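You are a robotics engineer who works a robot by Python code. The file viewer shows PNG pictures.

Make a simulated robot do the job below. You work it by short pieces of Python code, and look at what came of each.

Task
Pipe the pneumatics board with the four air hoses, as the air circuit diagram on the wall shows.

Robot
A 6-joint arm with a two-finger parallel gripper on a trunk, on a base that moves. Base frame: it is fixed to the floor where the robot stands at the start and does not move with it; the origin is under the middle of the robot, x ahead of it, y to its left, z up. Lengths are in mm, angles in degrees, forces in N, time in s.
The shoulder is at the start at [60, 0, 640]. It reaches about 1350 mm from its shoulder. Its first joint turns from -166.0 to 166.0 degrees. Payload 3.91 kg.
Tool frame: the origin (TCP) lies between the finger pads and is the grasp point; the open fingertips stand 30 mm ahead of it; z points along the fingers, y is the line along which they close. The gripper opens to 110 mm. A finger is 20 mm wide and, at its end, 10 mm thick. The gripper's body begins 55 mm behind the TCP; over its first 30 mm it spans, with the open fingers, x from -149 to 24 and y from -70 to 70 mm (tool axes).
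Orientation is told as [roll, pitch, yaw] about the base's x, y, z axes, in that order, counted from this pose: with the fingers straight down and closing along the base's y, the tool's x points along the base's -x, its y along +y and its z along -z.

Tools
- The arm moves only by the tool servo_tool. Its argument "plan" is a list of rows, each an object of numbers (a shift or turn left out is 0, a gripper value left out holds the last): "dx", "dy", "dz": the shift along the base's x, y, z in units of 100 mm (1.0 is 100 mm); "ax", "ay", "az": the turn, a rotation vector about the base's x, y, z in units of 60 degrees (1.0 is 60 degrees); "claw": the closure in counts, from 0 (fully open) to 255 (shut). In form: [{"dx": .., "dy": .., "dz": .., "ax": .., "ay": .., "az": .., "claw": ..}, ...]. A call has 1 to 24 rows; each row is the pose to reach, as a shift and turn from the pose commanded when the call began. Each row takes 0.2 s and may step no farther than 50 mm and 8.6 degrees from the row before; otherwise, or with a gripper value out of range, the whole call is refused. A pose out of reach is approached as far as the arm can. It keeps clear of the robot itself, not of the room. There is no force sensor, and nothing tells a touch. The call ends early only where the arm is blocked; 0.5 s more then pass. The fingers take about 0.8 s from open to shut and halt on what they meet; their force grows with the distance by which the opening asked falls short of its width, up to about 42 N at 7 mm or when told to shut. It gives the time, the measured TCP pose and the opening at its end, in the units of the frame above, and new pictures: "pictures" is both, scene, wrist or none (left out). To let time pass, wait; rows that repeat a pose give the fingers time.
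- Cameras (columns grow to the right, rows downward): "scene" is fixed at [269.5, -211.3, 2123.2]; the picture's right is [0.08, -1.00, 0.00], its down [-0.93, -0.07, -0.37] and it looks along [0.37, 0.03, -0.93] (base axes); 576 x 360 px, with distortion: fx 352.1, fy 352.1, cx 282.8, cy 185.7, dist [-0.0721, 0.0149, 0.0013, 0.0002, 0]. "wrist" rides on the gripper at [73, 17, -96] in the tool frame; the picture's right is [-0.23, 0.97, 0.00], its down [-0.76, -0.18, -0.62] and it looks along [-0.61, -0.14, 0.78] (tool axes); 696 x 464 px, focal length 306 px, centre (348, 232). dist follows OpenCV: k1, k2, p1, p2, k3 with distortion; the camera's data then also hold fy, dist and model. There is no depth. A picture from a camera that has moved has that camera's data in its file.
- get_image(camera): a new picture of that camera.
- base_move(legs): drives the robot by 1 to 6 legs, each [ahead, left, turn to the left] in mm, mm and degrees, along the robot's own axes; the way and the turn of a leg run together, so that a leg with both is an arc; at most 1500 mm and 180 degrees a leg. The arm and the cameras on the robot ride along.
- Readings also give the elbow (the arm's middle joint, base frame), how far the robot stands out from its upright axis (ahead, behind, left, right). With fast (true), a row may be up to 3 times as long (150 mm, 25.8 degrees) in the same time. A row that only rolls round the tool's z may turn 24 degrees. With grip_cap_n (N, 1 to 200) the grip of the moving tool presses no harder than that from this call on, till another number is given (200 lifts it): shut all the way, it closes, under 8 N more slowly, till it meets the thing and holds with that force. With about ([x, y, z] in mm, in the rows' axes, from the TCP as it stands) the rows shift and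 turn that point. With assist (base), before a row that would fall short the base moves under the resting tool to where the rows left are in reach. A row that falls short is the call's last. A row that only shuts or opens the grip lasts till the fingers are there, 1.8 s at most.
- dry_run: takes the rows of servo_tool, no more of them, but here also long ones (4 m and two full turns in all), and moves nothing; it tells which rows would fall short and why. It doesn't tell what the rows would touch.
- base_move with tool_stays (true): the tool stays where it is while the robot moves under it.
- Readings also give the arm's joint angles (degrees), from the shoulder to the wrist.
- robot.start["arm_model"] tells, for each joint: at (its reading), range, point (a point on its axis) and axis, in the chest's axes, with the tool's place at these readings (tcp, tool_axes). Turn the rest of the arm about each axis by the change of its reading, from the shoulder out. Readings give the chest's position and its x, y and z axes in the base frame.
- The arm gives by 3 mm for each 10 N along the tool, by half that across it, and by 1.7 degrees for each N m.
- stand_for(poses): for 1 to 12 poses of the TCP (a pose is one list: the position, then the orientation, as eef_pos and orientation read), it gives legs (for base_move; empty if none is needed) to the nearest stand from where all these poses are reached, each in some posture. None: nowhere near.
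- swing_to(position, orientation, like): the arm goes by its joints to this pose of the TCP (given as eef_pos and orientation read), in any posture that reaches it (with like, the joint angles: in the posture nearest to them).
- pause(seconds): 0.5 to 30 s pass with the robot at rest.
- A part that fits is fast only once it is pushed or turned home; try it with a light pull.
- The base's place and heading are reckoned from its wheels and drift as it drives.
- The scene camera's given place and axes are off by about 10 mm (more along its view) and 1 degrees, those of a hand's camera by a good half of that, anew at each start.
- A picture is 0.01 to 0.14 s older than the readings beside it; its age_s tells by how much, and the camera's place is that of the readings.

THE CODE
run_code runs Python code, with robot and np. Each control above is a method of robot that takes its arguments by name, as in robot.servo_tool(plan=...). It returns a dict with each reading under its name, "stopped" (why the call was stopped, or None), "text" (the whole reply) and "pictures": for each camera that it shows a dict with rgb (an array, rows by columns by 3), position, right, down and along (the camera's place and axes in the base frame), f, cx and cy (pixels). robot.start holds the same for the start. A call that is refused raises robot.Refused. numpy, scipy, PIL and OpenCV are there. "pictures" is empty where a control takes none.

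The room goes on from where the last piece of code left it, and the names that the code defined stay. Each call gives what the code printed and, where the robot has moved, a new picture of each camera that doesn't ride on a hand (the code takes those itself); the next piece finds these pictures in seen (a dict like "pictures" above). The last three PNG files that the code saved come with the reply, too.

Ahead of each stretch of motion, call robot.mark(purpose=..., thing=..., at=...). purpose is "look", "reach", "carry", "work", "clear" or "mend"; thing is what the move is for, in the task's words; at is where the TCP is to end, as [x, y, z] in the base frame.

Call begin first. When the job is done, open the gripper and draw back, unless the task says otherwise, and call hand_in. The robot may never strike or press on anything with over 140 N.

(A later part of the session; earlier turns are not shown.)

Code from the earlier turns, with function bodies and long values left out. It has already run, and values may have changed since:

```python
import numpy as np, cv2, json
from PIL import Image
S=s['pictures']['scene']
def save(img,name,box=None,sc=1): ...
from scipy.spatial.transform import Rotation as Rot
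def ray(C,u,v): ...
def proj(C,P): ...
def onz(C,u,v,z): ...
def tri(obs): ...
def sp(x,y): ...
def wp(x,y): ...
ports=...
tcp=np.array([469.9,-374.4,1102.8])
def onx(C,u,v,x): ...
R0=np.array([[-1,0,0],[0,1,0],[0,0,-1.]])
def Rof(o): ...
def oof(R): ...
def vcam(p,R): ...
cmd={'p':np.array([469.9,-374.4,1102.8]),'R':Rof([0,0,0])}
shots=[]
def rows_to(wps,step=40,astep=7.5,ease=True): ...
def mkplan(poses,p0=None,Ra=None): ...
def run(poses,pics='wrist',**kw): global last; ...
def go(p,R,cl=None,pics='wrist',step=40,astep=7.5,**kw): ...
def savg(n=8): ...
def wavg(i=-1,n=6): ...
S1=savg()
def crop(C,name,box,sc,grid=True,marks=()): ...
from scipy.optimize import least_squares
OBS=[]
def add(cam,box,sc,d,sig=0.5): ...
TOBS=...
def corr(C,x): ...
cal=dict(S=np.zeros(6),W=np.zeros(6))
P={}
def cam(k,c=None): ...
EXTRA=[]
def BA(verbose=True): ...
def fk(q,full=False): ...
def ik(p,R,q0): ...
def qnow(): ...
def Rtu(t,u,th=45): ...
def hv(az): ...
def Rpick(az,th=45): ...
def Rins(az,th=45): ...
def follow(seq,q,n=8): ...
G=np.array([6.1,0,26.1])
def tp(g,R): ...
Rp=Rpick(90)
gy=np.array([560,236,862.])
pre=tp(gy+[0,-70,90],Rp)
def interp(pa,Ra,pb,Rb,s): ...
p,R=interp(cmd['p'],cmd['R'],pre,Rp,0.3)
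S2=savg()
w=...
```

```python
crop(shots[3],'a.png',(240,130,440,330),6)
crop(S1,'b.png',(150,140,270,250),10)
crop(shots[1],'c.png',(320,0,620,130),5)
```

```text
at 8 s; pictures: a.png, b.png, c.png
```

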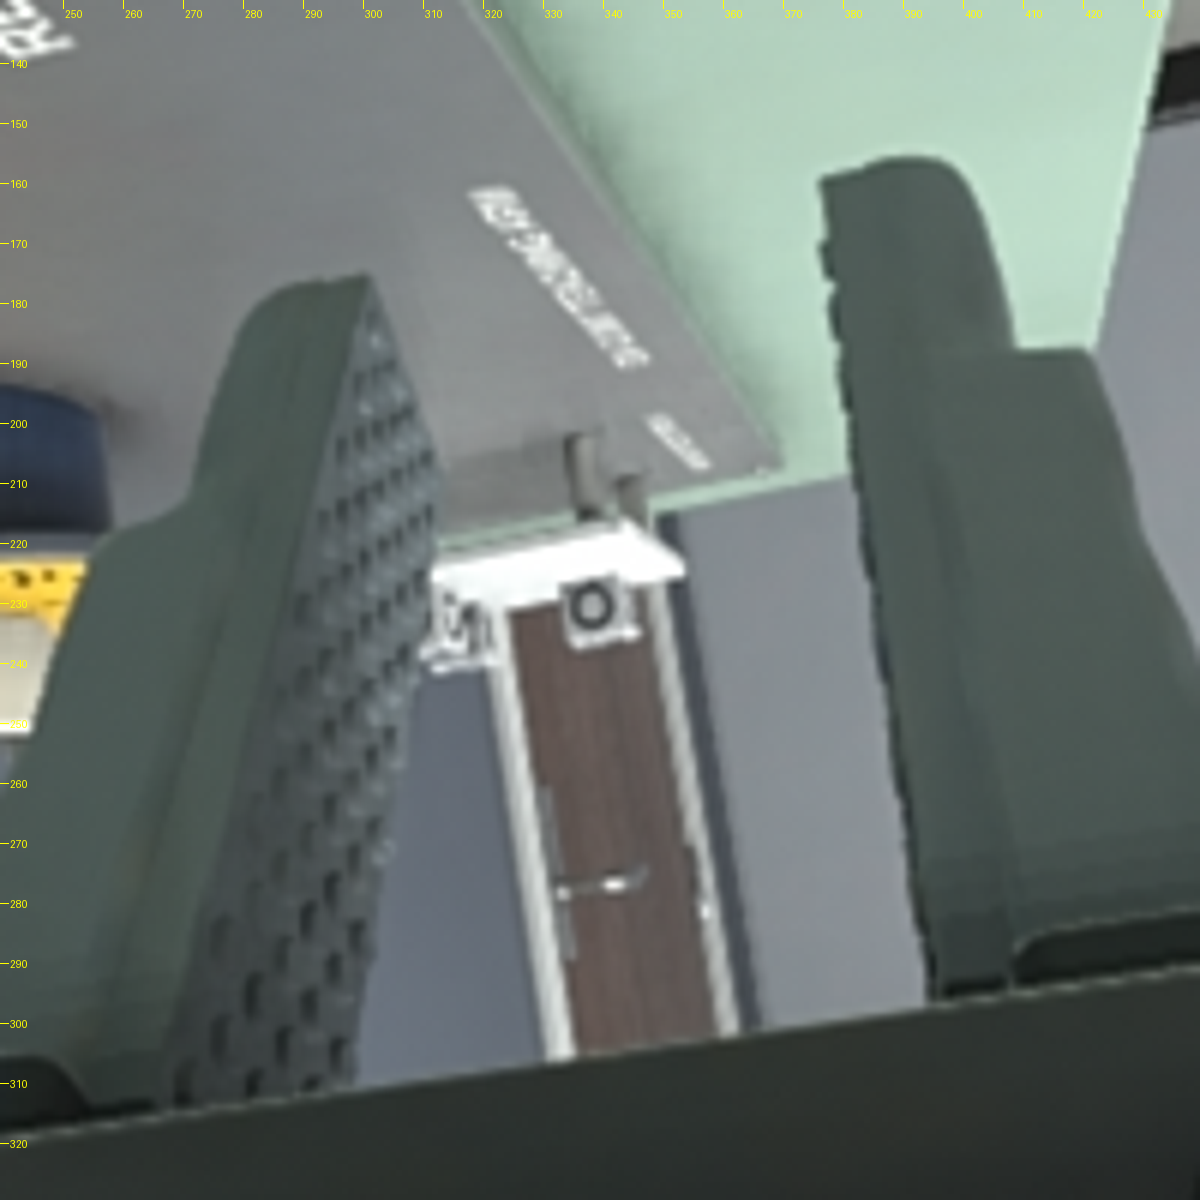

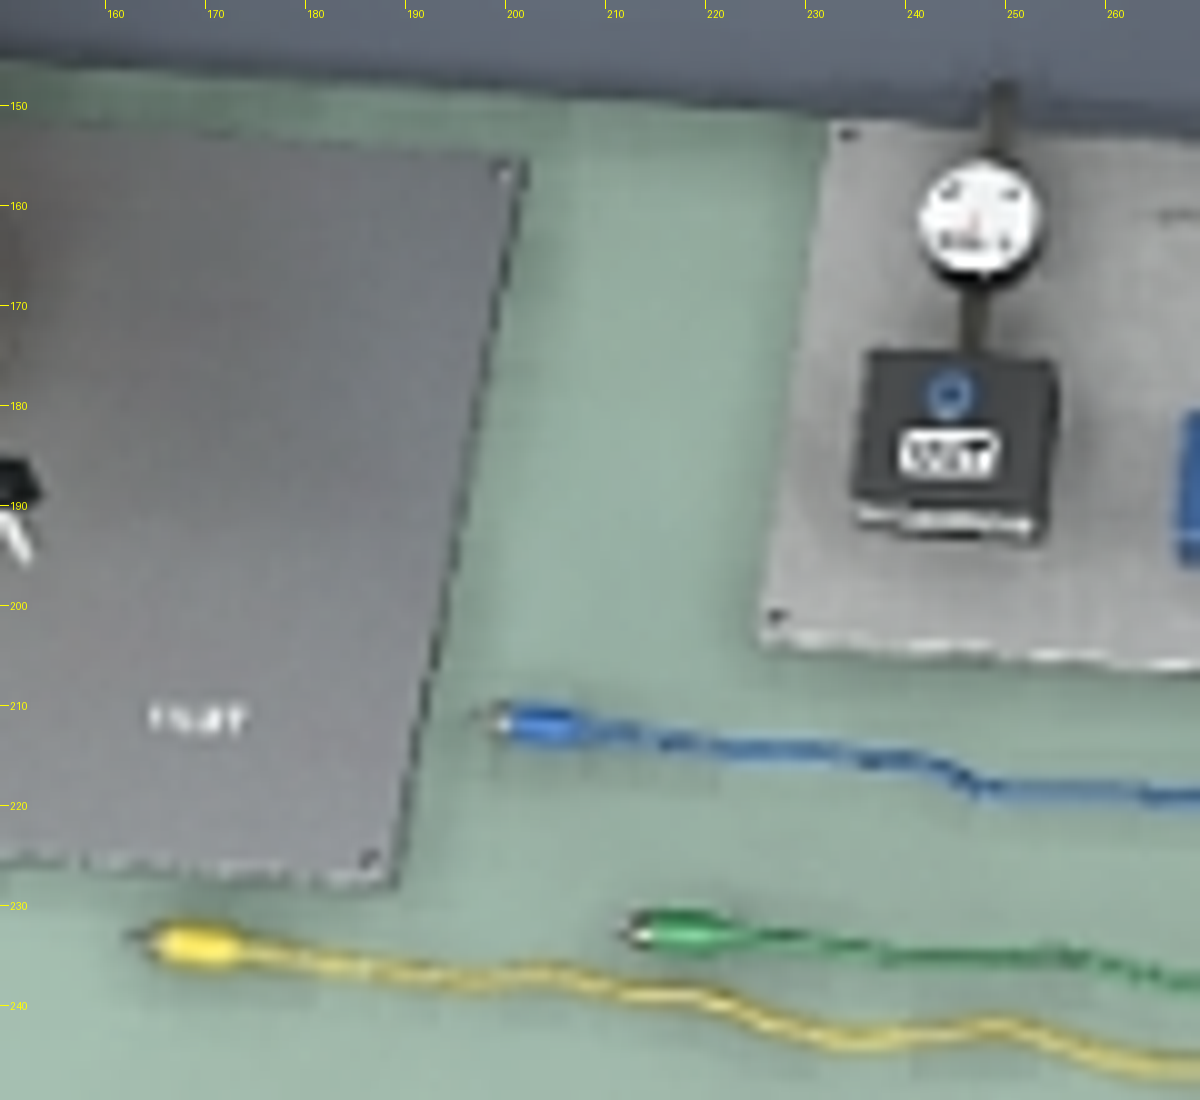

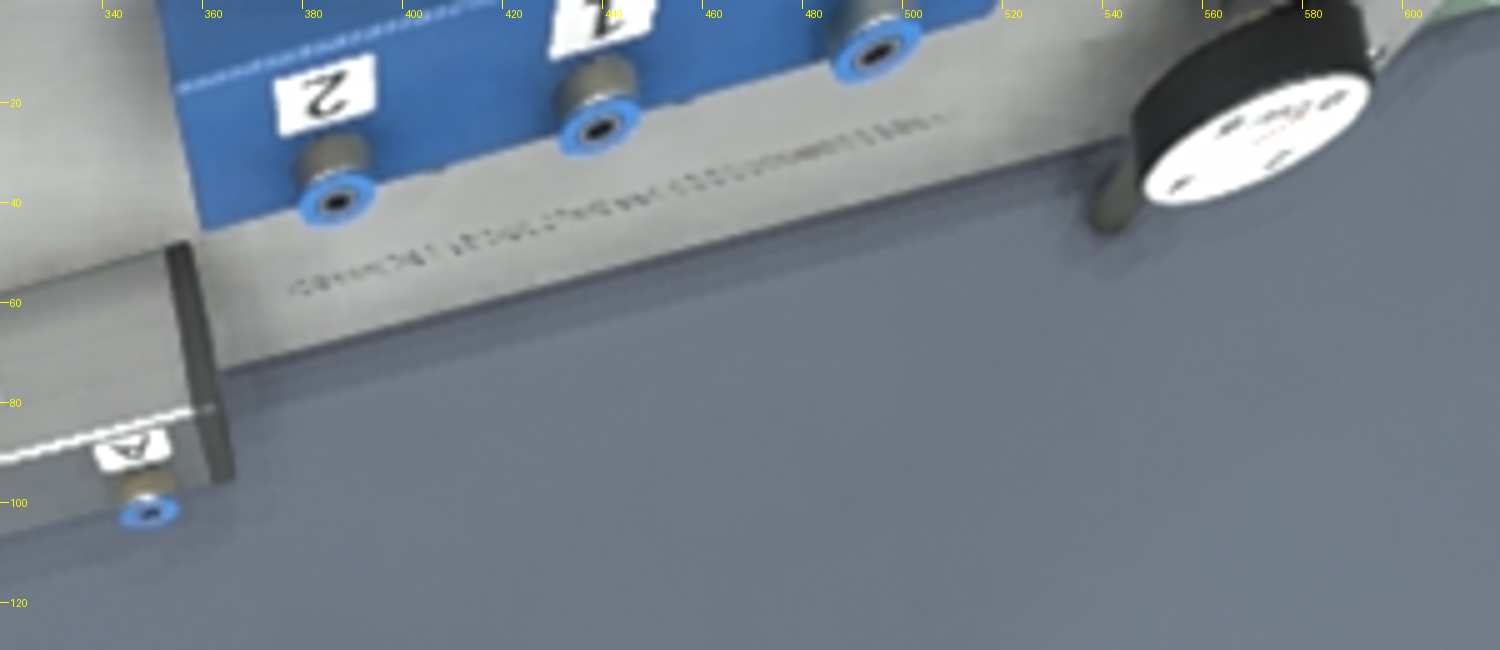

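```python
OBS[:]=[o for o in OBS if not(o[0]==1 and o[1] in('A','v2','v1','v4','l2','gauge'))]
add(1,(320,0),5,dict(A=(150,513),v2=(337,202),v1=(599,128),v4=(877,53),l2=(325,96),gauge=(1258,140),la=(133,450),vbb=(202,231),l2a=(274,78),l2b=(375,55)))
add(2,(0,20),6,dict(tin=(122,426),v2=(1048,499),A=(868,789),l2=(1007,379),la=(826,711),vbb=(880,486),l2a=(923,347),l2b=(1072,350),vfb=(734,100),thbb=(346,402)))
add(1,(0,0),4,dict(thbb=(1203,197)))
add(0,(200,120),4,dict(vfb=(1037,579)))
add(2,(220,0),6,dict(v1=(79,617),v4=(395,614),sup=(954,657),gauge=(828,757),scFL=(1391,189),scBL=(955,689),tsB=(1411,634),bFL=(1450,157),sout=(985,562)))
add(2,(0,0),2,dict(rest=(1289,11)),1)
add(3,(20,0),4,dict(rest=(861,520),tsF=(900,187),yLb=(1241,297),bLt=(322,153)))
add('S',(150,140),10,dict(sup=(950,394),scFL=(777,616),scBL=(848,134),tsB=(503,172),tsF=(370,857),rest=(197,719),sout=(949,454),bLt=(480,717),yLb=(247,951)),0.4)
TC=dict(position=np.array([72.8,16.9,-95.9]),right=np.array([-0.2272,0.9738,0]),along=np.array([-0.606,-0.1412,0.783]),f=305.8,cx=348.,cy=232.)
TC['down']=np.cross(TC['along'],TC['right'])
_cam=cam
def cam(k,c=None):
    c=c or cal
    if k=='T': return corr(TC,c['W'])
    return corr(S,c['S']) if k=='S' else corr(shots[k],c['W'])
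TOBS=TOBS[:2]+[('T',(10,-55,30),220.7,191.6,1),('T',(-10,-55,30),239.8,224,1),('T',(10,55,30),469.8,139,1),('T',(-10,55,30),469.8,182.5,1),
 ('T',(10,-16.1,30),240+370/6-.5,130+273/6-.5,1),('T',(10,16.1,30),240+818/6-.5,130+178/6-.5,1)]
# loosen per-shot pose noise
import inspect
def BA(verbose=True,show=None):
    names=sorted({o[1] for o in OBS if sum(q[1]==o[1] for q in OBS)>1})
    for n in names:
        if n not in P: P[n]=tri([(cam(o[0]),o[2],o[3]) for o in OBS if o[1]==n])[0]
    ks=sorted({o[0] for o in OBS if o[0]!='S'})
    x0=np.concatenate([cal['S'],cal['W']]+[DS.get(k,np.zeros(6)) for k in ks]+[P[n] for n in names]); off=12+6*len(ks)
    idx={n:i for i,n in enumerate(names)}
    grp={k:[o for o in OBS if o[0]==k and o[1] in idx] for k in ['S']+ks}
    def f(x):
        c=dict(S=x[:6],W=x[6:12]); X=x[off:].reshape(-1,3); Q={n:X[i] for n,i in idx.items()}
        r=[x[:6]/[8,8,15,.8,.8,.8],x[6:12]/[4,4,6,.5,.5,.5],x[12:off]/np.tile([.8,.8,.8,.15,.15,.15],len(ks))]
        for k in ['S']+ks:
            C=cam(k,c)
            if k!='S': j=ks.index(k); C=corr(C,x[12+6*j:18+6*j])
            oo=grp[k]
            if oo: r.append(((proj(C,[Q[o[1]] for o in oo])-[[o[2],o[3]] for o in oo])/np.array([[o[4]] for o in oo])).ravel())
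        CC={k:cam(k,c) for k in 'ST'}
        for k,X,u,v,sg in TOBS: r.append((proj(CC[k],X)[0]-[u,v])/sg)
        for e in EXTRA: r.append(np.atleast_1d(e(Q)))
        return np.concatenate(r)
    s=least_squares(f,x0,loss='soft_l1',f_scale=2,max_nfev=30)
    x=s.x; cal['S']=x[:6];cal['W']=x[6:12]
    for j,k in enumerate(ks): DS[k]=x[12+6*j:18+6*j]
    cov=np.linalg.inv(s.jac.T@s.jac); sd=np.sqrt(np.diag(cov))
    for i,n in enumerate(names):
        P[n]=x[off+3*i:off+3+3*i]
        if verbose and (show is None or n in show): print(n,P[n],'+-',sd[off+3*i:off+3+3*i],[(o[0],round(float(np.linalg.norm(proj(camx(o[0]),P[n])[0]-o[2:4])),1)) for o in OBS if o[1]==n])
    print('rms',np.sqrt(np.mean(s.fun**2)),'S',np.round(cal['S'],2).tolist(),'W',np.round(cal['W'],2).tolist(),np.round(sd[6:12],2).tolist())
    print({k:np.round(v,2).tolist() for k,v in DS.items()})
DS={}
def camx(k): return corr(cam(k),DS[k]) if k in DS else cam(k)
EXTRA[:]=[lambda Q:[(Q['v2'][2]-Q['v1'][2])/.2,(Q['v4'][2]-Q['v1'][2])/.2,(Q['A'][2]-Q['B'][2])/.2,(Q['tin'][2]-Q['tout'][2])/.2,(Q['scFL'][2]-Q['screw'][2])/.5,(Q['scBL'][2]-Q['screw'][2])/.5,(Q['tsB'][2]-Q['tsF'][2])/.5,
  (Q['gtip'][2]-Q['btip'][2])/.5,(Q['ytip'][2]-Q['btip'][2])/.5,(Q['bLt'][2]-Q['btip'][2])/.5,(Q['yLb'][2]-Q['btip'][2])/1,(Q['bFL'][2]-Q['bFR'][2])/.3,(Q['vfb'][2]-Q['bFR'][2])/.5,(Q['thb1'][2]-Q['bFR'][2])/.5]]
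BA()
print([(proj(cam(k),X)[0]-[u,v]) for k,X,u,v,sg in TOBS]); print(cam('T'))
def intool(C,w):
    D=dict(C);D['position']=w['R'].T@(C['position']-w['tcp'])
    for k in('right','down','along'):D[k]=w['R'].T@C[k]
    return D
Ca,Cb,Cc=[intool(cam('S'),shots[i]) for i in(0,1,3)]
fa=lambda x,y:(Ca,310+x/10-.5,195+y/10-.5);fb=lambda x,y:(Cb,275+x/9-.5,180+y/9-.5);fc=lambda x,y:(Cc,130+x/8-.5,180+y/8-.5)
print(tri([fa(358,152),fb(345,358),fc(278,350)]),tri([fa(572,175),fb(563,347),fc(297,203)]),tri([fa(288,135),fb(308,205),fc(162,388)]),tri([fb(532,198),fc(183,245)]),tri([fa(385,122),fb(410,162),fc(143,310)]),tri([fa(272,255),fc(165,405)]),sep='\n')
```

```text
Traceback (most recent call last):
  File "code13", line 55, in <module>
    BA()
    ~~^^
  File "code13", line 42, in BA
    s=least_squares(f,x0,loss='soft_l1',f_scale=2,max_nfev=30)
  File "code13", line 40, in f
    for e in EXTRA: r.append(np.atleast_1d(e(Q)))
                                           ~^^^
  File "code13", line 54, in <lambda>
    (Q['gtip'][2]-Q['btip'][2])/.5,(Q['ytip'][2]-Q['btip'][2])/.5,(Q['bLt'][2]-Q['btip'][2])/.5,(Q['yLb'][2]-Q['btip'][2])/1,(Q['bFL'][2]-Q['bFR'][2])/.3,(Q['vfb'][2]-Q['bFR'][2])/.5,(Q['thb1'][2]-Q['bFR'][2])/.5]]
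                                                                                                                              ~^^^^^^^
KeyError: 'bFL'
at 8 s; pictures: none, as the robot has not moved
```

```python
EXTRA[:]=[lambda Q:[(Q['v2'][2]-Q['v1'][2])/.2,(Q['v4'][2]-Q['v1'][2])/.2,(Q['A'][2]-Q['B'][2])/.2,(Q['tin'][2]-Q['tout'][2])/.2,(Q['scFL'][2]-Q['screw'][2])/.5,(Q['scBL'][2]-Q['screw'][2])/.5,(Q['tsB'][2]-Q['tsF'][2])/.5,
  (Q['gtip'][2]-Q['btip'][2])/.5,(Q['ytip'][2]-Q['btip'][2])/.5,(Q['bLt'][2]-Q['btip'][2])/.5,(Q['yLb'][2]-Q['btip'][2])/1,(Q['vfb'][2]-Q['bFR'][2])/.5,(Q['thb1'][2]-Q['bFR'][2])/.5]]
BA()
print([(proj(cam(k),X)[0]-[u,v]) for k,X,u,v,sg in TOBS]); print(cam('T'))
def intool(C,w):
    D=dict(C);D['position']=w['R'].T@(C['position']-w['tcp'])
    for k in('right','down','along'):D[k]=w['R'].T@C[k]
    return D
Ca,Cb,Cc=[intool(cam('S'),shots[i]) for i in(0,1,3)]
fa=lambda x,y:(Ca,310+x/10-.5,195+y/10-.5);fb=lambda x,y:(Cb,275+x/9-.5,180+y/9-.5);fc=lambda x,y:(Cc,130+x/8-.5,180+y/8-.5)
print(tri([fa(358,152),fb(345,358),fc(278,350)]),tri([fa(572,175),fb(563,347),fc(297,203)]),tri([fa(288,135),fb(308,205),fc(162,388)]),tri([fb(532,198),fc(183,245)]),tri([fa(385,122),fb(410,162),fc(143,310)]),tri([fa(272,255),fc(165,405)]),sep='\n')
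```

```text
A [ 886.4 -298.2  925.3] +- [3.6 1.3 2.2] [('S', 0.3), (1, 0.1), (2, 0.2)]
B [ 888.7 -448.4  925.3] +- [3.7 2.  2.2] [(1, 0.2), ('S', 0.2)]
C [ 780.9 -560.   915.4] +- [3.2 2.8 2.3] [(1, 0.1), ('S', 0.1)]
bFR [ 713.8 -623.9  870.3] +- [2.6 3.  2.3] [(0, 0.6), (1, 0.3), ('S', 0.5)]
bLt [657.7 152.  868.6] +- [2.3 2.4 2.3] [(3, 0.1), ('S', 0.7)]
btip [ 651.  -367.   868.6] +- [2.1 1.2 2.3] [(0, 0.1), ('S', 0.2)]
cl_b2 [ 744.4 -532.5  872. ] +- [3.6 2.9 3.1] [(0, 0.2), (1, 0.1)]
dBR [ 938.8 -550.  1109.4] +- [4.  2.9 2.2] [(1, 0.7), ('S', 0.8)]
gauge [862.5 -12.9 909.6] +- [3.5 2.1 2.2] [('S', 0.2), (1, 0.2), (2, 0.4)]
gtip [ 594.  -353.   868.6] +- [1.8 1.1 2.3] [(0, 0.2), ('S', 0.3)]
inl [ 752.  -356.5  898.7] +- [3.  1.2 2.4] [(0, 0.2), (1, 0.3), ('S', 0.3)]
knob [ 768.7 -400.5  903.9] +- [3.2 1.7 2.4] [(1, 0.0), ('S', 0.1)]
l2 [ 758.4 -240.5  906.3] +- [2.6 0.9 2. ] [(0, 1.1), ('S', 0.2), (1, 0.5), (2, 0.1)]
l2a [ 752.3 -250.2  904.7] +- [3.2 0.9 2.3] [(1, 0.2), (2, 0.1)]
l2b [ 754.7 -230.2  903.7] +- [3.3 0.9 2.4] [(1, 0.3), (2, 0.2)]
la [ 864.1 -298.2  917. ] +- [5.3 1.4 2.7] [(1, 0.0), (2, 0.0)]
outl [ 754.3 -444.8  898. ] +- [2.9 1.8 2.3] [(0, 0.5), (1, 0.2), ('S', 0.2)]
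rest [649.7 255.4 868.7] +- [2.1 3.8 2.2] [(2, 0.5), (3, 0.3), ('S', 0.4)]
scBL [914.5  50.6 869.6] +- [3.9 2.6 2.2] [(2, 0.1), ('S', 0.1)]
scFL [710.2  47.1 869.8] +- [2.3 2.4 2.2] [(2, 0.2), ('S', 0.2)]
screw [ 722.1 -618.4  869.7] +- [2.6 2.9 2.2] [(0, 0.7), (1, 0.2), ('S', 0.2)]
sout [764.5 -15.5 911.1] +- [2.9 1.9 2.1] [(2, 0.0), ('S', 0.1)]
sup [784.8 -14.8 920.6] +- [3. 2. 2.] [(2, 0.2), ('S', 0.3)]
thb1 [ 745.5 -464.8  870.3] +- [2.8 1.9 2.3] [(0, 0.0), (1, 0.0)]
thbb [ 785.1 -335.6  896.8] +- [3.9 1.5 2.6] [(2, 0.2), (1, 0.2)]
tin [ 771.4 -355.9  908.3] +- [2.7 1.3 2. ] [(1, 0.1), ('S', 0.1), (2, 0.1)]
tl1 [ 747.2 -446.   872.7] +- [3.7 2.1 3.2] [(0, 0.2), (1, 0.1)]
tl2 [ 741.5 -356.9  876.2] +- [3.9 1.4 3.3] [(0, 0.1), (1, 0.1)]
tl3 [ 740.2 -357.5  892.1] +- [3.8 1.3 3. ] [(0, 0.1), (1, 0.1)]
tl4 [ 741.8 -443.3  892.8] +- [3.6 2.1 2.9] [(0, 0.5), (1, 0.3)]
tout [ 772.7 -443.9  908.3] +- [2.8 1.8 2. ] [(1, 0.0), ('S', 0.0)]
tsB [885.7 185.5 867.8] +- [3.9 3.6 2.5] [(2, 0.0), ('S', 0.0)]
tsF [601.2 180.9 867.8] +- [1.4 3.1 2.6] [(3, 0.1), ('S', 0.4)]
v1 [ 778.1 -185.2  915.4] +- [2.6 1.  1.8] [('S', 0.1), (1, 0.1), (2, 0.1)]
v2 [ 779.1 -240.2  915.4] +- [2.6 0.9 1.8] [('S', 0.2), (1, 0.3), (2, 0.2)]
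v4 [ 777.6 -130.1  915.4] +- [2.6 1.2 1.8] [('S', 0.3), (1, 0.1), (2, 0.2)]
vbb [ 800.  -269.1  902.3] +- [4.1 1.1 2.6] [(1, 0.5), (2, 0.4)]
vfb [ 749.  -269.6  870.3] +- [2.7 1.  2.3] [(2, 0.2), (0, 0.4)]
yLb [563.7 218.8 869. ] +- [1.1 3.4 2.2] [(3, 0.1), ('S', 0.3)]
ytip [ 556.8 -277.7  868.6] +- [1.5 1.  2.3] [(0, 0.3), ('S', 0.8)]
rms 0.5364290914316919 S [-4.54, 6.71, 20.25, 1.23, -0.43, -0.98] W [3.11, 0.39, 7.03, -0.07, -0.35, -0.14] [0.52, 0.54, 0.55, 0.21, 0.18, 0.11]
{0: [0.28, 0.3, -0.55, -0.09, 0.01, 0.03], 1: [0.52, -0.63, -0.6, 0.09, -0.01, 0.06], 2: [-0.07, -0.12, -0.33, 0.03, -0.05, 0.05], 3: [-0.01, -0.33, -0.39, 0.07, 0.03, -0.01]}
[array([-0.2,  1.1]), array([-0.8,  1.1]), array([0.7, 0.3]), array([0.9, 1.7]), array([-0.6,  0.1]), array([-1.1, -0.9]), array([ 1.1, -0.3]), array([-1.3,  0.1])]
{'position': array([ 67.5,  18.9, -90.6]), 'right': array([-0.2,  1. ,  0. ]), 'along': array([-0.6, -0.1,  0.8]), 'f': 305.8, 'cx': 348.0, 'cy': 232.0, 'down': array([-0.8, -0.2, -0.6])}
(array([-121.2,   33.9, -119.8]), [0.5, 3.3, 3.6])
(array([-123.6,  -24.7, -109.5]), [0.5, 3.2, 3.6])
(array([-140.8,   46.7,  -73.9]), [0.4, 3.4, 3.7])
(array([-135. ,  -16.4,  -47.7]), [5.3, 5.3])
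(array([-151.1,   18.5,  -63.5]), [0.8, 2.9, 3.4])
(array([-121.4,   42.8,  -24.9]), [0.4, 0.4])
at 8 s; pictures: none, as the robot has not moved
```

```python
from PIL import ImageDraw
PL=dict(r=7.0,tip=10.,col=17.,body=39.,cone=45.,rc=3.6)   # distances from the tip
def circ(c,t,r,n=32):
    a=np.cross(t,[0.3,0.5,0.8]);a/=np.linalg.norm(a);b=np.cross(t,a);ph=np.linspace(0,2*np.pi,n,endpoint=False)
    return c+r*(np.outer(np.cos(ph),a)+np.outer(np.sin(ph),b))
SG=28.  # body centre's distance from the tip
def parts(g,t):
    t=np.array(t,float);t/=np.linalg.norm(t);at=lambda s:np.array(g)+t*(SG-s)
    return dict(body=np.vstack([circ(at(PL['col']),t,PL['r']),circ(at(PL['body']),t,PL['r']),circ(at(PL['cone']),t,PL['rc'])]),
      col=np.vstack([circ(at(PL['tip']),t,6.5),circ(at(PL['col']),t,6.5)]),tip=np.vstack([circ(at(0),t,1),circ(at(2),t,2.5),circ(at(PL['tip']),t,2.5)]),
      back=circ(at(PL['cone']),t,PL['rc']),sh=circ(at(PL['body']),t,PL['r']))
def overlay(C,name,polys,box=None,sc=8,pad=25,marks=()):
    U=[proj(C,p).astype(np.float32) for p in polys]
    if box is None:
        A=np.vstack(U);box=(int(A[:,0].min()-pad),int(A[:,1].min()-pad),int(A[:,0].max()+pad),int(A[:,1].max()+pad))
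    crop(C,name,box,sc,marks=proj(C,marks) if len(marks) else ());im=Image.open(name);d=ImageDraw.Draw(im)
    for u in U:
        h=cv2.convexHull(u)[:,0];h=(h+.5-box[:2])*sc;d.line([tuple(x) for x in h]+[tuple(h[0])],fill=(255,0,255),width=1)
    im.save(name);print(name,box,sc)
def colmask(rgb,col):
    f=rgb.astype(float);R_,G_,B_=f[...,0],f[...,1],f[...,2];s=f.sum(2)+30
    if col=='y': m=((R_+G_)/2-B_)/s;lo,hi=0.06,0.22
    if col=='r': m=(R_-(G_+B_)/2)/s;lo,hi=0.0,0.22
    if col=='b': m=(B_-R_)/s;lo,hi=0.08,0.25
    if col=='g': m=(G_-R_)/s;lo,hi=0.09,0.2
    return np.clip((m-lo)/(hi-lo),0,1)
from scipy.ndimage import map_coordinates
def edgepts(C,g,t,col,rng=5):
    """colour edges found along the normals of the model's outline"""
    M=colmask(C['rgb'],col);pp=parts(g,t);h=cv2.convexHull(proj(C,pp['body']).astype(np.float32))[:,0].astype(float);c=h.mean(0)
    hb=proj(C,np.array(g)+np.array(t)*(SG-PL['cone']-3))[0];rb=np.linalg.norm(proj(C,pp['back'])-proj(C,pp['back'].mean(0)),axis=1).max()
    L=np.r_[0,np.cumsum(np.linalg.norm(np.diff(np.vstack([h,h[:1]]),axis=0),axis=1))];hh=np.vstack([h,h[:1]]);out=[]
    for s in np.arange(0,L[-1],1.5):
        q=lambda s:np.array([np.interp(s%L[-1],L,hh[:,0]),np.interp(s%L[-1],L,hh[:,1])])
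        p=q(s);d=q(s+1)-q(s-1);n=np.array([d[1],-d[0]]);n/=np.linalg.norm(n)
        if n@(p-c)<0:n=-n
        if np.linalg.norm(p-hb)<rb*1.6: continue
        k=np.arange(-rng,rng+.01,.25);v=map_coordinates(M,[p[1]+k*n[1],p[0]+k*n[0]],order=1)
        i=np.where((v[:-1]>=.5)&(v[1:]<.5))[0]
        if len(i)==1 and v[0]>.6 and v[-1]<.4: i=i[0];out.append(p+n*(k[i]+.25*(v[i]-.5)/(v[i]-v[i+1])))
    return np.array(out)
def sdist(C,g,t,E):
    h=cv2.convexHull(proj(C,parts(g,t)['body']).astype(np.float32)*100)
    return np.array([cv2.pointPolygonTest(h,(float(u*100),float(v*100)),True) for u,v in E])/100
def fitplug(Cs,col,g,az,zs=0.3,rngs=(9,5,3),azs=10):
    x=np.r_[g,az,0.];z0=g[2];az0=az
    for rng in rngs:
        Es=[edgepts(C,x[:3],hv(x[3]),col,rng) for C in Cs]
        f=lambda x:np.concatenate([(sdist(C,x[:3],hv(x[3]),E)-x[4])/.5 for C,E in zip(Cs,Es) if len(E)]+[[(x[2]-z0)/zs,x[4]/.3,(x[3]-az0)/azs]])
        x0=x.copy();s=least_squares(lambda d:f(x0+d-10),np.ones(5)*10,diff_step=3e-3,loss='soft_l1');x=x0+s.x-10
    print('plug',np.round(x,2).tolist(),[len(E) for E in Es],'rms px',round(.5*np.sqrt(np.mean(s.fun**2)),2));return x[:3],x[3]
C3=camx(3)
g,az=fitplug([C3],'y',np.array([563.5,236,868.6]),90)
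overlay(C3,'a.png',parts(g,hv(az)).values())
gb,azb=fitplug([C3],'b',np.array([657.7,125,868.6]),90,rngs=(14,9,5,3))
overlay(C3,'b.png',parts(gb,hv(azb)).values(),box=(0,0,130,70))
gg,azg=fitplug([camx(0)],'g',np.array([594,-325,868.6]),-90,rngs=(3,3))
overlay(camx(0),'c.png',parts(gg,hv(azg)).values(),sc=14,pad=12)
```

```text
plug [564.07, 234.39, 868.53, 89.34, 0.59] [55] rms px 0.26
a.png (295, 41, 372, 134) 8
plug [657.57, 124.87, 868.56, 89.83, 1.29] [56] rms px 0.41
b.png (0, 0, 130, 70) 8
plug [593.87, -325.24, 868.58, -88.42, 0.53] [40] rms px 0.38
c.png (374, 159, 436, 200) 14
at 8 s; pictures: a.png, b.png, c.png
```

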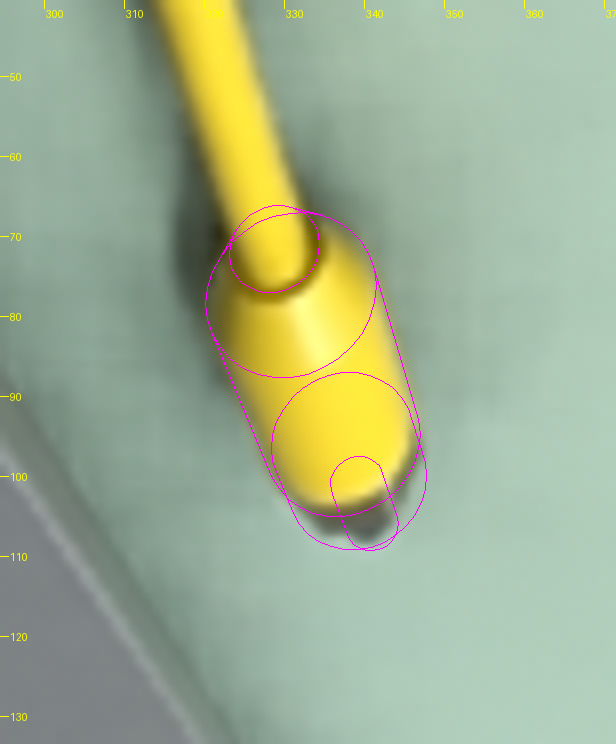

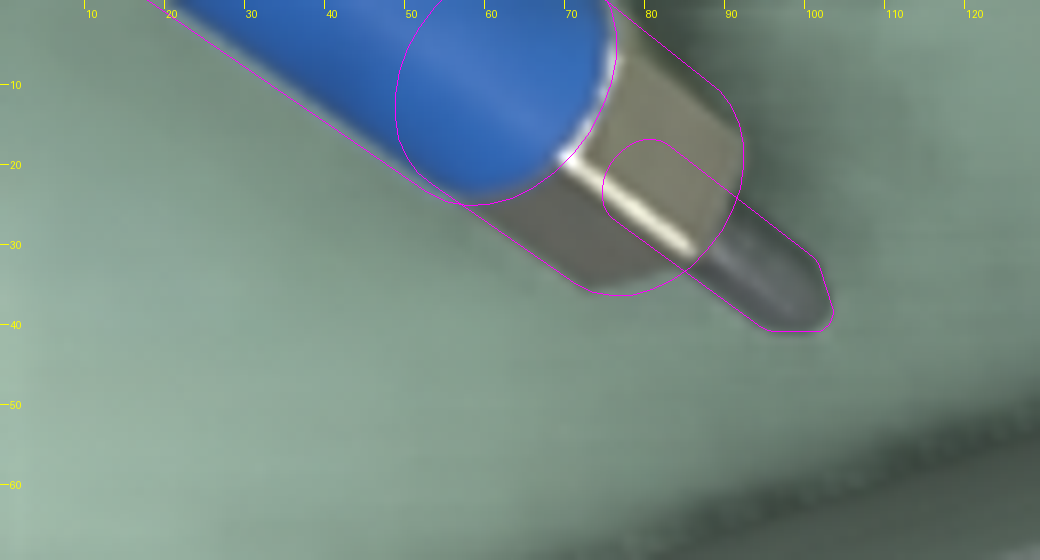

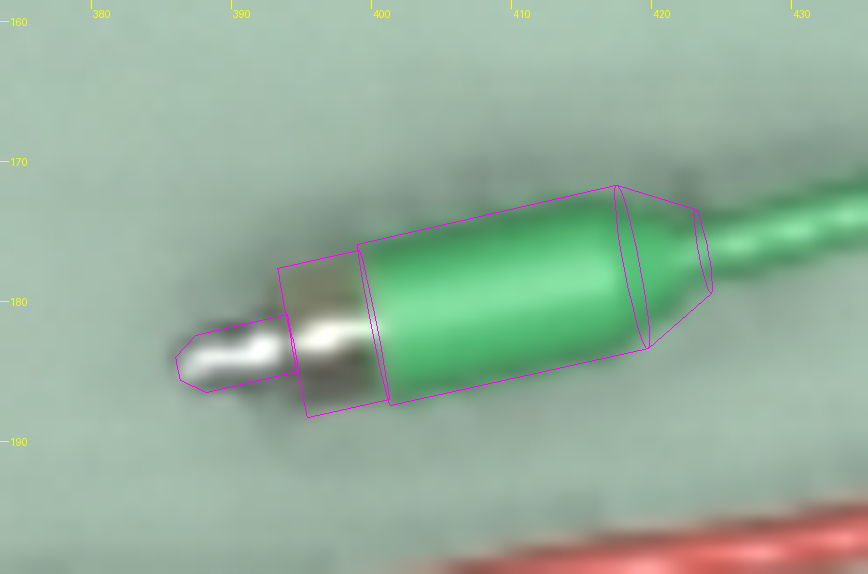

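```python
TH=48
G=np.array([5.5,0,26.])
Rp=Rpick(az,TH); gy=g.copy()
off=np.array([0.3,2.0,1.3])   # readings minus commands so far
go(tp(gy+[0,-12,32],Rp)-off,Rp,step=30); wavg()
C4=camx(4)
g4,az4=fitplug([C4],'y',gy,az)
g34,az34=fitplug([C3,C4],'y',gy,az,zs=5)
overlay(C4,'a.png',parts(g4,hv(az4)).values())
save(shots[4]['rgb'],'b.png',None,2)
print(proj(C4,[P['tsF'],P['rest'],P['bLt']]))
```

```text
t 8.8 pos [563.7, 206.5, 922.5] cmd [563.6 204.8 920.7] ori [-0.1, -47.9, 89.5] cmd [ -0.  -48.   89.3] open 32.2 q [-6.2, -6.2, 0.0, 119.5, 51.8, 69.7, -103.7]
shot 4
plug [563.47, 233.17, 868.25, 88.94, 1.33] [69] rms px 0.36
plug [564.73, 241.4, 864.36, 89.05, 0.27] [53, 64] rms px 0.26
a.png (288, 70, 377, 171) 8
[[187.6  81.8]
 [201.  170.9]
 [-81.   80.7]]
at 9 s; pictures: scene, a.png, b.png
```

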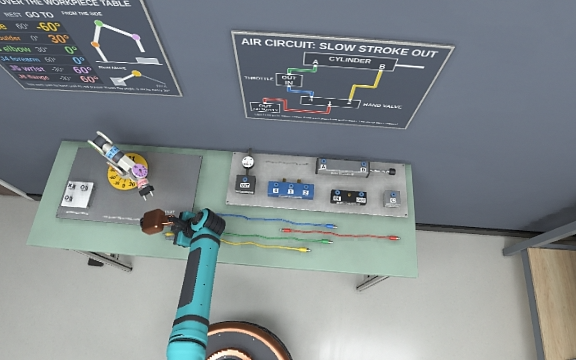

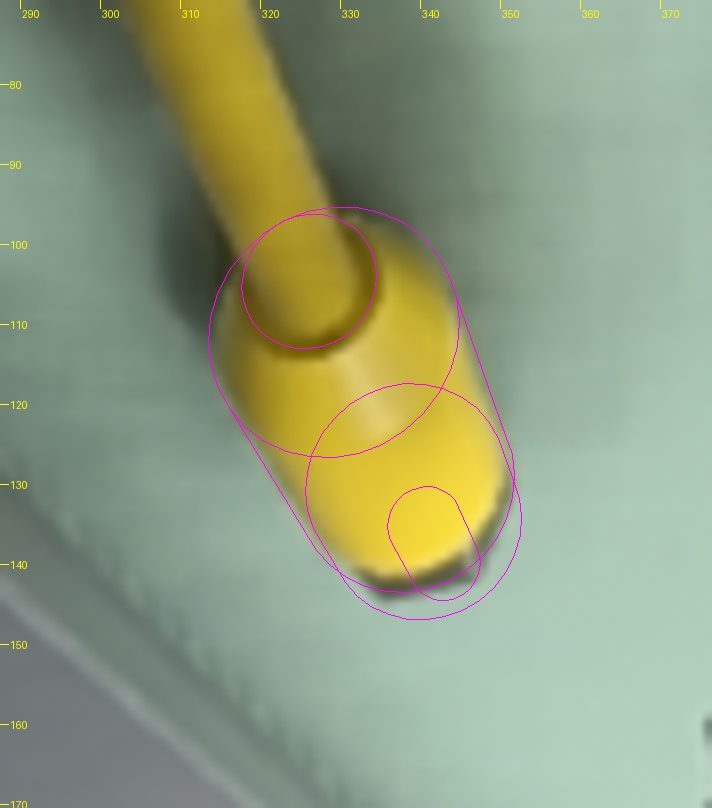

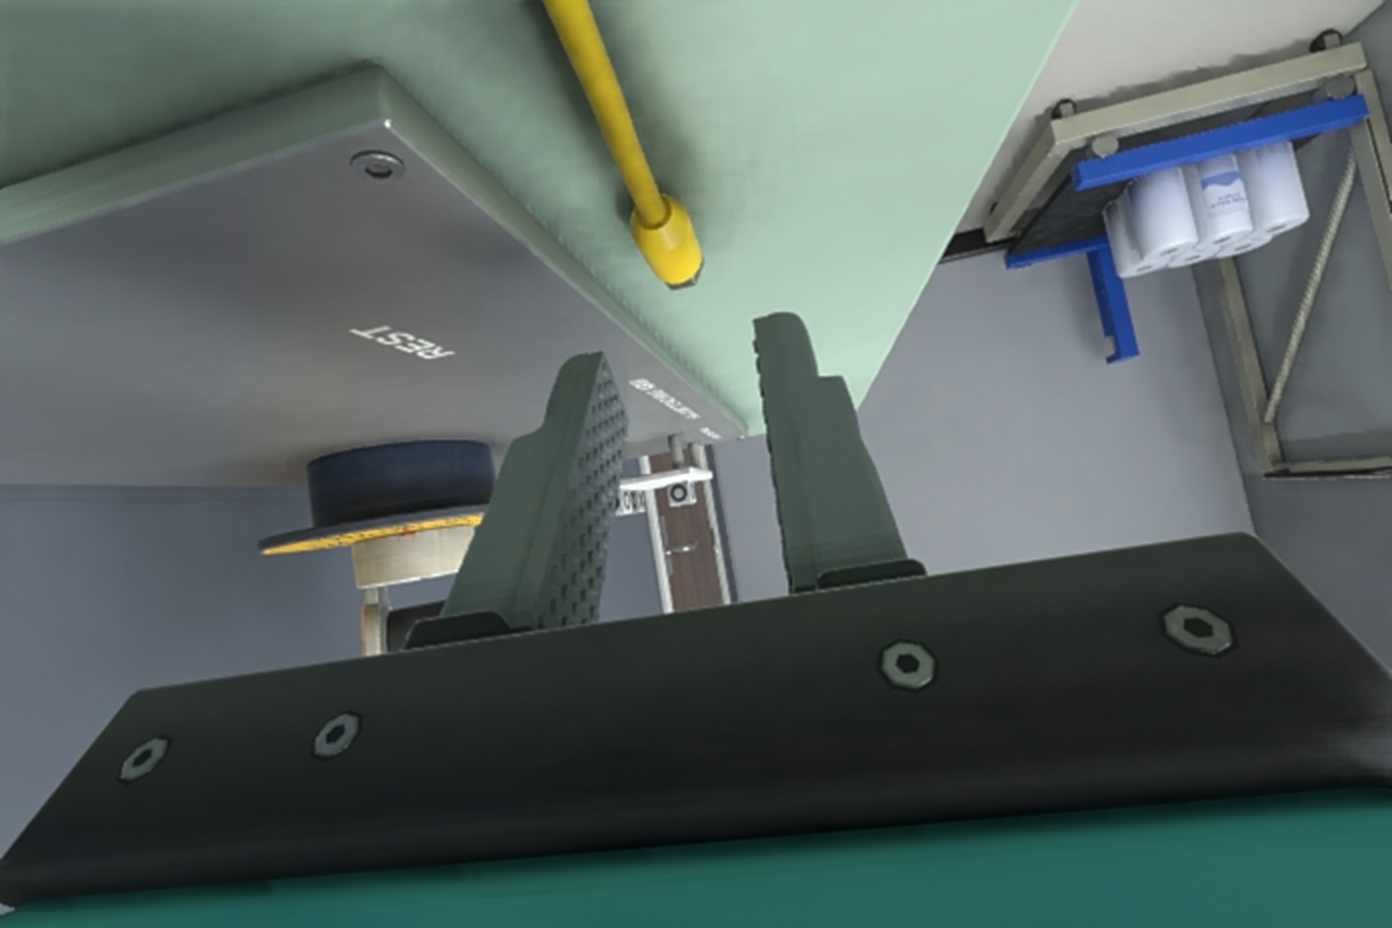

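```python
crop(shots[4],'a.png',(130,15,260,195),6)
crop(shots[3],'b.png',(190,0,290,160),7)
```

```text
at 9 s; pictures: a.png, b.png
```

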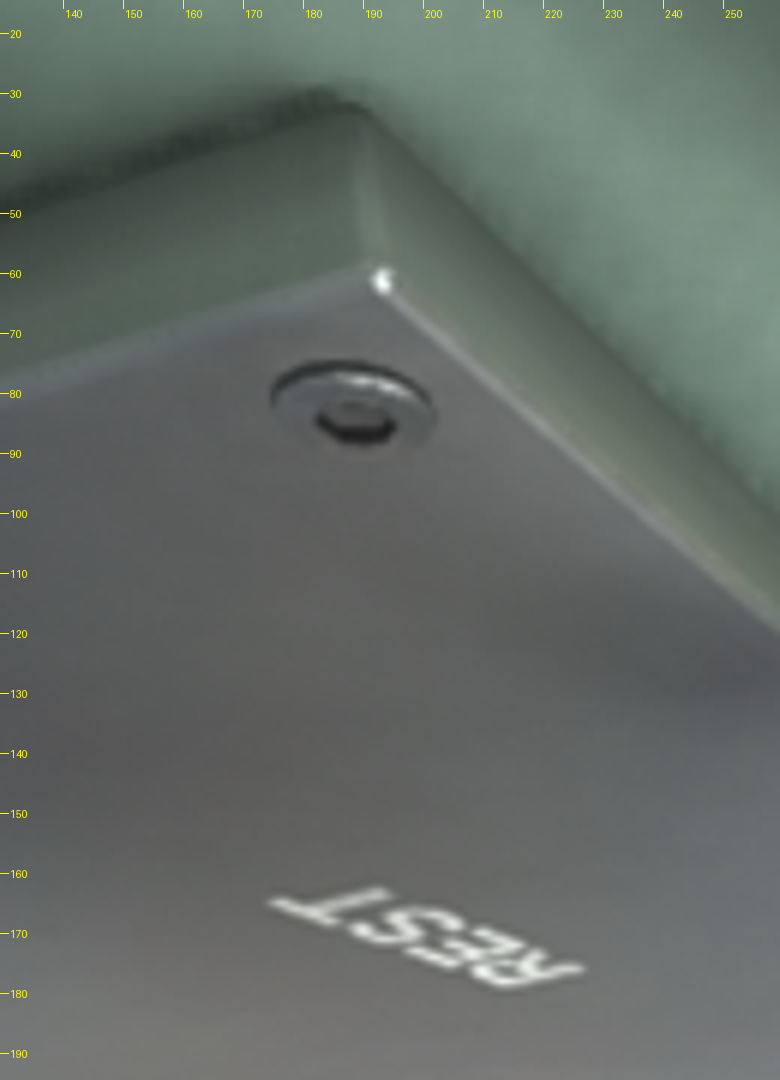

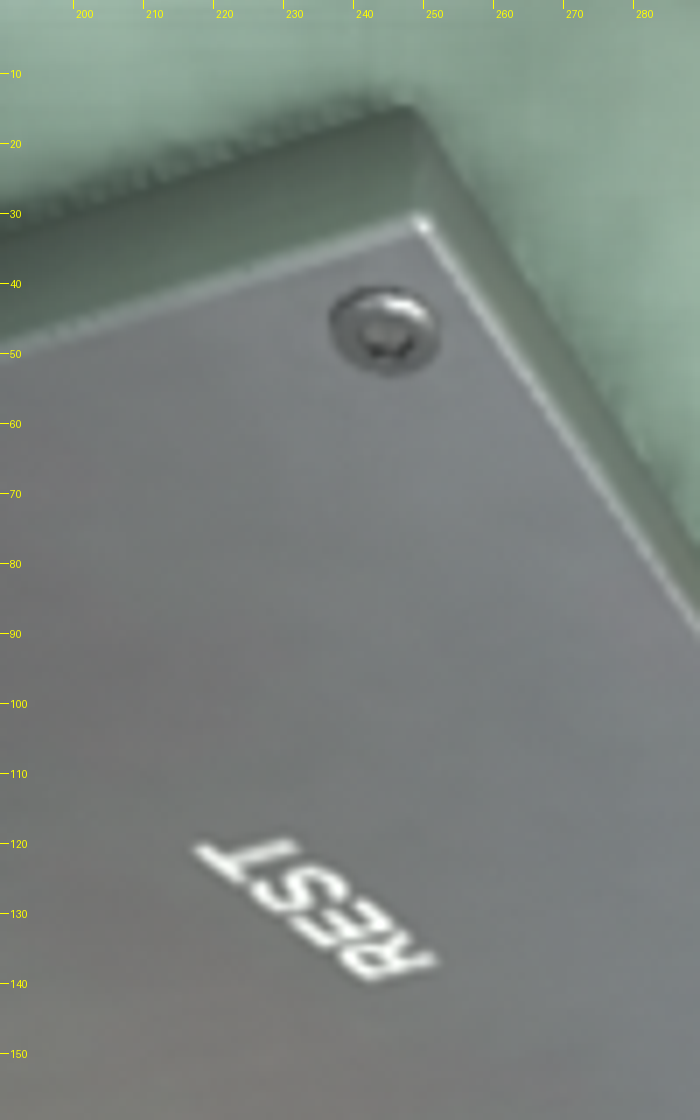

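```python
add(4,(130,15),6,dict(pcb=(357,101),pct=(382,280),tsF=(355,415),rT=(270,902),rR=(583,968),rest=(424,938)))
add(3,(190,0),7,dict(pcb=(411,104),pct=(422,224),rT=(195,848),rR=(437,961)))
add(4,(288,70),8,dict(yLb=(306,292)))
add(4,(0,0),2,dict(lock=(679,492),far=(747,433),wheel=(1326,39),w2=(1064,107),blue=(1124,358)),0.7)
add(3,(0,0),2,dict(lock=(677,462),far=(740,415),wheel=(1286,77),w2=(1043,140),blue=(1107,379)),0.7)
EXTRA.append(lambda Q:[(Q['rT'][2]-Q['rest'][2])/.3,(Q['rR'][2]-Q['rest'][2])/.3,(Q['pct'][2]-Q['rest'][2])/.7,(Q['pcb'][2]+6.7-Q['btip'][2])/1])
BA(show=['pcb','pct','tsF','rest','yLb','btip','v2','B','bFR','lock','wheel'])
C3,C4=camx(3),camx(4)
g34,az34=fitplug([C3,C4],'y',gy,az,zs=5)
```

```text
B [ 889.6 -448.7  924.9] +- [3.3 1.9 1.8] [(1, 0.2), ('S', 0.2)]
bFR [ 714.3 -624.5  869.8] +- [2.5 2.8 2. ] [(0, 0.6), (1, 0.3), ('S', 0.5)]
btip [ 653.1 -367.3  865.6] +- [1.9 1.2 1.7] [(0, 0.1), ('S', 0.2)]
lock [648.3 624.  912.5] +- [ 4.5 21.   2.7] [(4, 0.2), (3, 0.2)]
pcb [593.3 172.8 858.6] +- [1.1 1.9 1.8] [(4, 0.1), (3, 0.2)]
pct [593.6 173.3 867.7] +- [1.  1.8 1.5] [(4, 0.3), (3, 0.5)]
rest [650.3 256.  868.3] +- [1.6 2.6 1.4] [(2, 0.9), (3, 0.4), ('S', 0.5), (4, 0.6)]
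tsF [600.8 180.5 868.6] +- [1.2 2.  1.6] [(3, 0.8), ('S', 0.6), (4, 0.4)]
v2 [ 779.9 -240.1  915. ] +- [2.3 0.9 1.5] [('S', 0.2), (1, 0.3), (2, 0.2)]
wheel [-1045.9  1945.6   -38.8] +- [242.6 286.7 153.3] [(4, 0.4), (3, 0.4)]
yLb [564.4 222.7 865.7] +- [0.8 2.8 1.7] [(3, 1.1), ('S', 0.7), (4, 0.6)]
rms 0.5641972150705967 S [-4.46, 6.52, 18.49, 1.25, -0.44, -0.96] W [3.08, 0.34, 7.05, -0.08, -0.34, -0.11] [0.49, 0.49, 0.54, 0.19, 0.17, 0.11]
{0: [0.17, 0.23, -0.62, -0.1, 0.01, 0.01], 1: [0.5, -0.63, -0.6, 0.09, -0.01, 0.05], 2: [-0.04, -0.22, -0.24, 0.01, -0.05, 0.05], 3: [0.09, -0.58, -0.22, 0.04, 0.04, -0.05], 4: [-0.09, 0.33, -0.14, 0.06, -0.0, 0.07]}
plug [564.61, 240.65, 864.83, 89.02, 0.34] [54, 65] rms px 0.24
at 9 s; pictures: none, as the robot has not moved
```

```python
def AX(C): return np.stack([C['right'],C['down'],C['along']],1)
def toolpose(k=-1):
    k=k%len(shots);C=camx(k);T=cam('T');R=AX(C)@AX(T).T;return C['position']-R@T['position'],R
def aim(g,R,Gt=None,k=-1):
    """command that brings tool point Gt to g with tool axes R, from the pose last measured"""
    Gt=G if Gt is None else Gt
    p,Rm=toolpose(k);gm=p+Rm@Gt;gc=cmd['p']+cmd['R']@Gt
    return np.array(g)+(gc-gm)-R@Gt,R
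print(toolpose()[0],oof(toolpose()[1]),shots[-1]['tcp'])
gy=np.array([564.6,239.6,865.2]);az=89.1;Rp=Rpick(az,TH)
p,R=aim(gy+[0,0,0.3],Rp)
run(rows_to([(p+[0,-2,8],R,None),(p,R,None)],step=15)); wavg()
pp,RR=toolpose();print('G at',pp+RR@G,'corner',pp+RR@[10,0,30])
C5=camx(5);overlay(C5,'a.png',parts(gy,hv(az)).values(),box=(260,110,430,250),sc=7)
```

```text
[563.5 206.3 921.3] [ -0.  -47.9  89.5] [563.7 206.5 922.5]
t 10.0 pos [564.0, 225.5, 888.5] cmd [564.5 222.5 886.4] ori [0.0, -47.9, 89.0] cmd [  0.  -48.   89.1] open 32.2 q [-8.3, -4.9, 0.0, 121.9, 53.6, 65.6, -105.5]
shot 5
G at [564.6 241.5 865.1] corner [564.6 241.5 859. ]
a.png (260, 110, 430, 250) 7
at 10 s; pictures: scene, a.png
```

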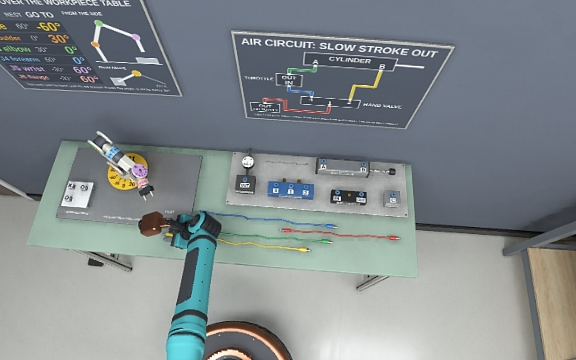

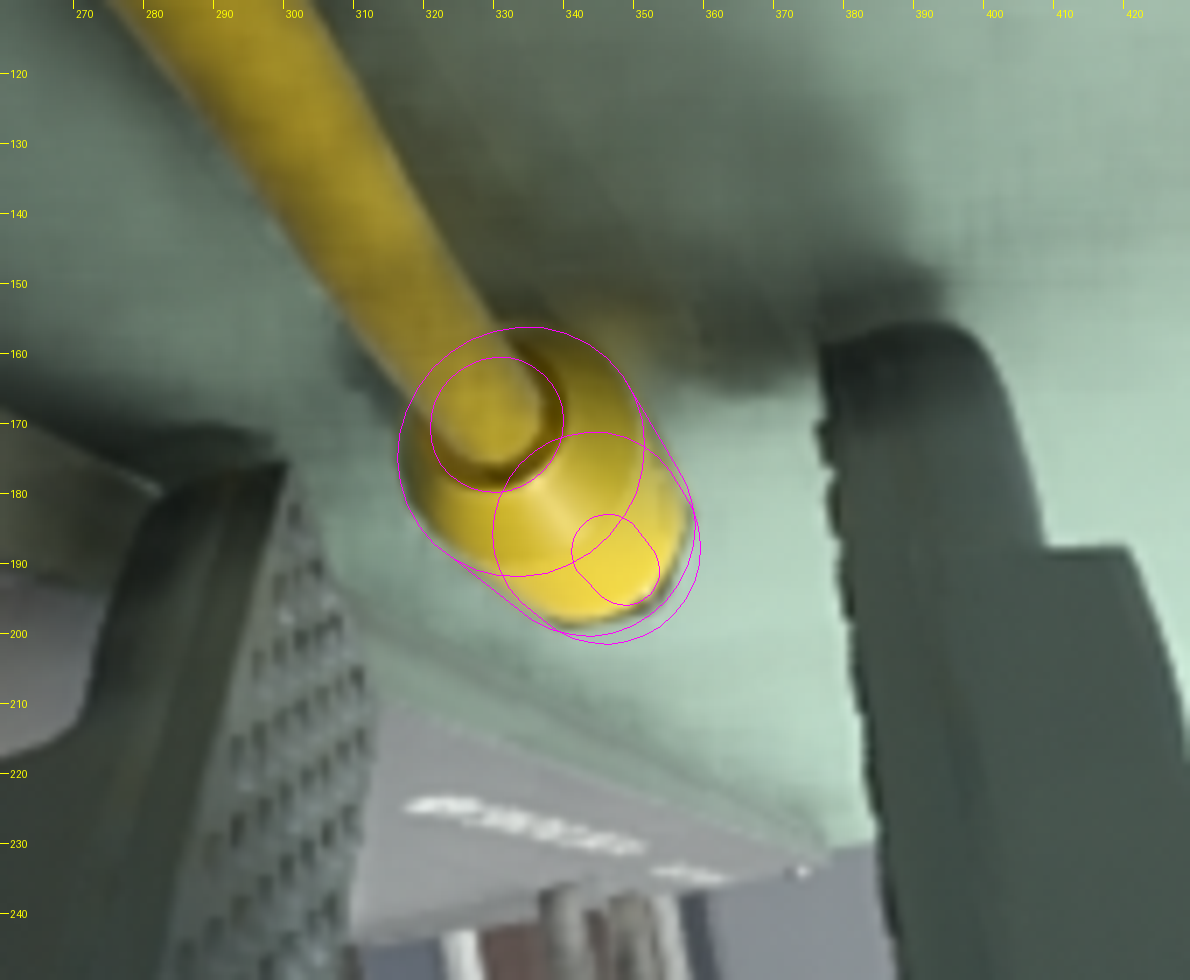

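```python
run([(cmd['p'],cmd['R'],255)]); wavg()
T=cam('T');T['rgb']=shots[-1]['rgb']
tT=np.array([-np.cos(np.radians(TH)),0,np.sin(np.radians(TH))]);uT=np.array([-np.sin(np.radians(TH)),0,-np.cos(np.radians(TH))])
overlay(T,'a.png',parts(G,tT).values(),box=(280,120,410,240),sc=8)
```

```text
t 10.6 pos [563.9, 225.7, 888.2] cmd [564.5 222.5 886.4] ori [0.1, -47.9, 88.9] cmd [  0.  -48.   89.1] open 12.5 q [-8.3, -4.8, 0.0, 121.9, 53.6, 65.6, -105.4]
shot 6
a.png (280, 120, 410, 240) 8
at 11 s; pictures: scene, a.png
```

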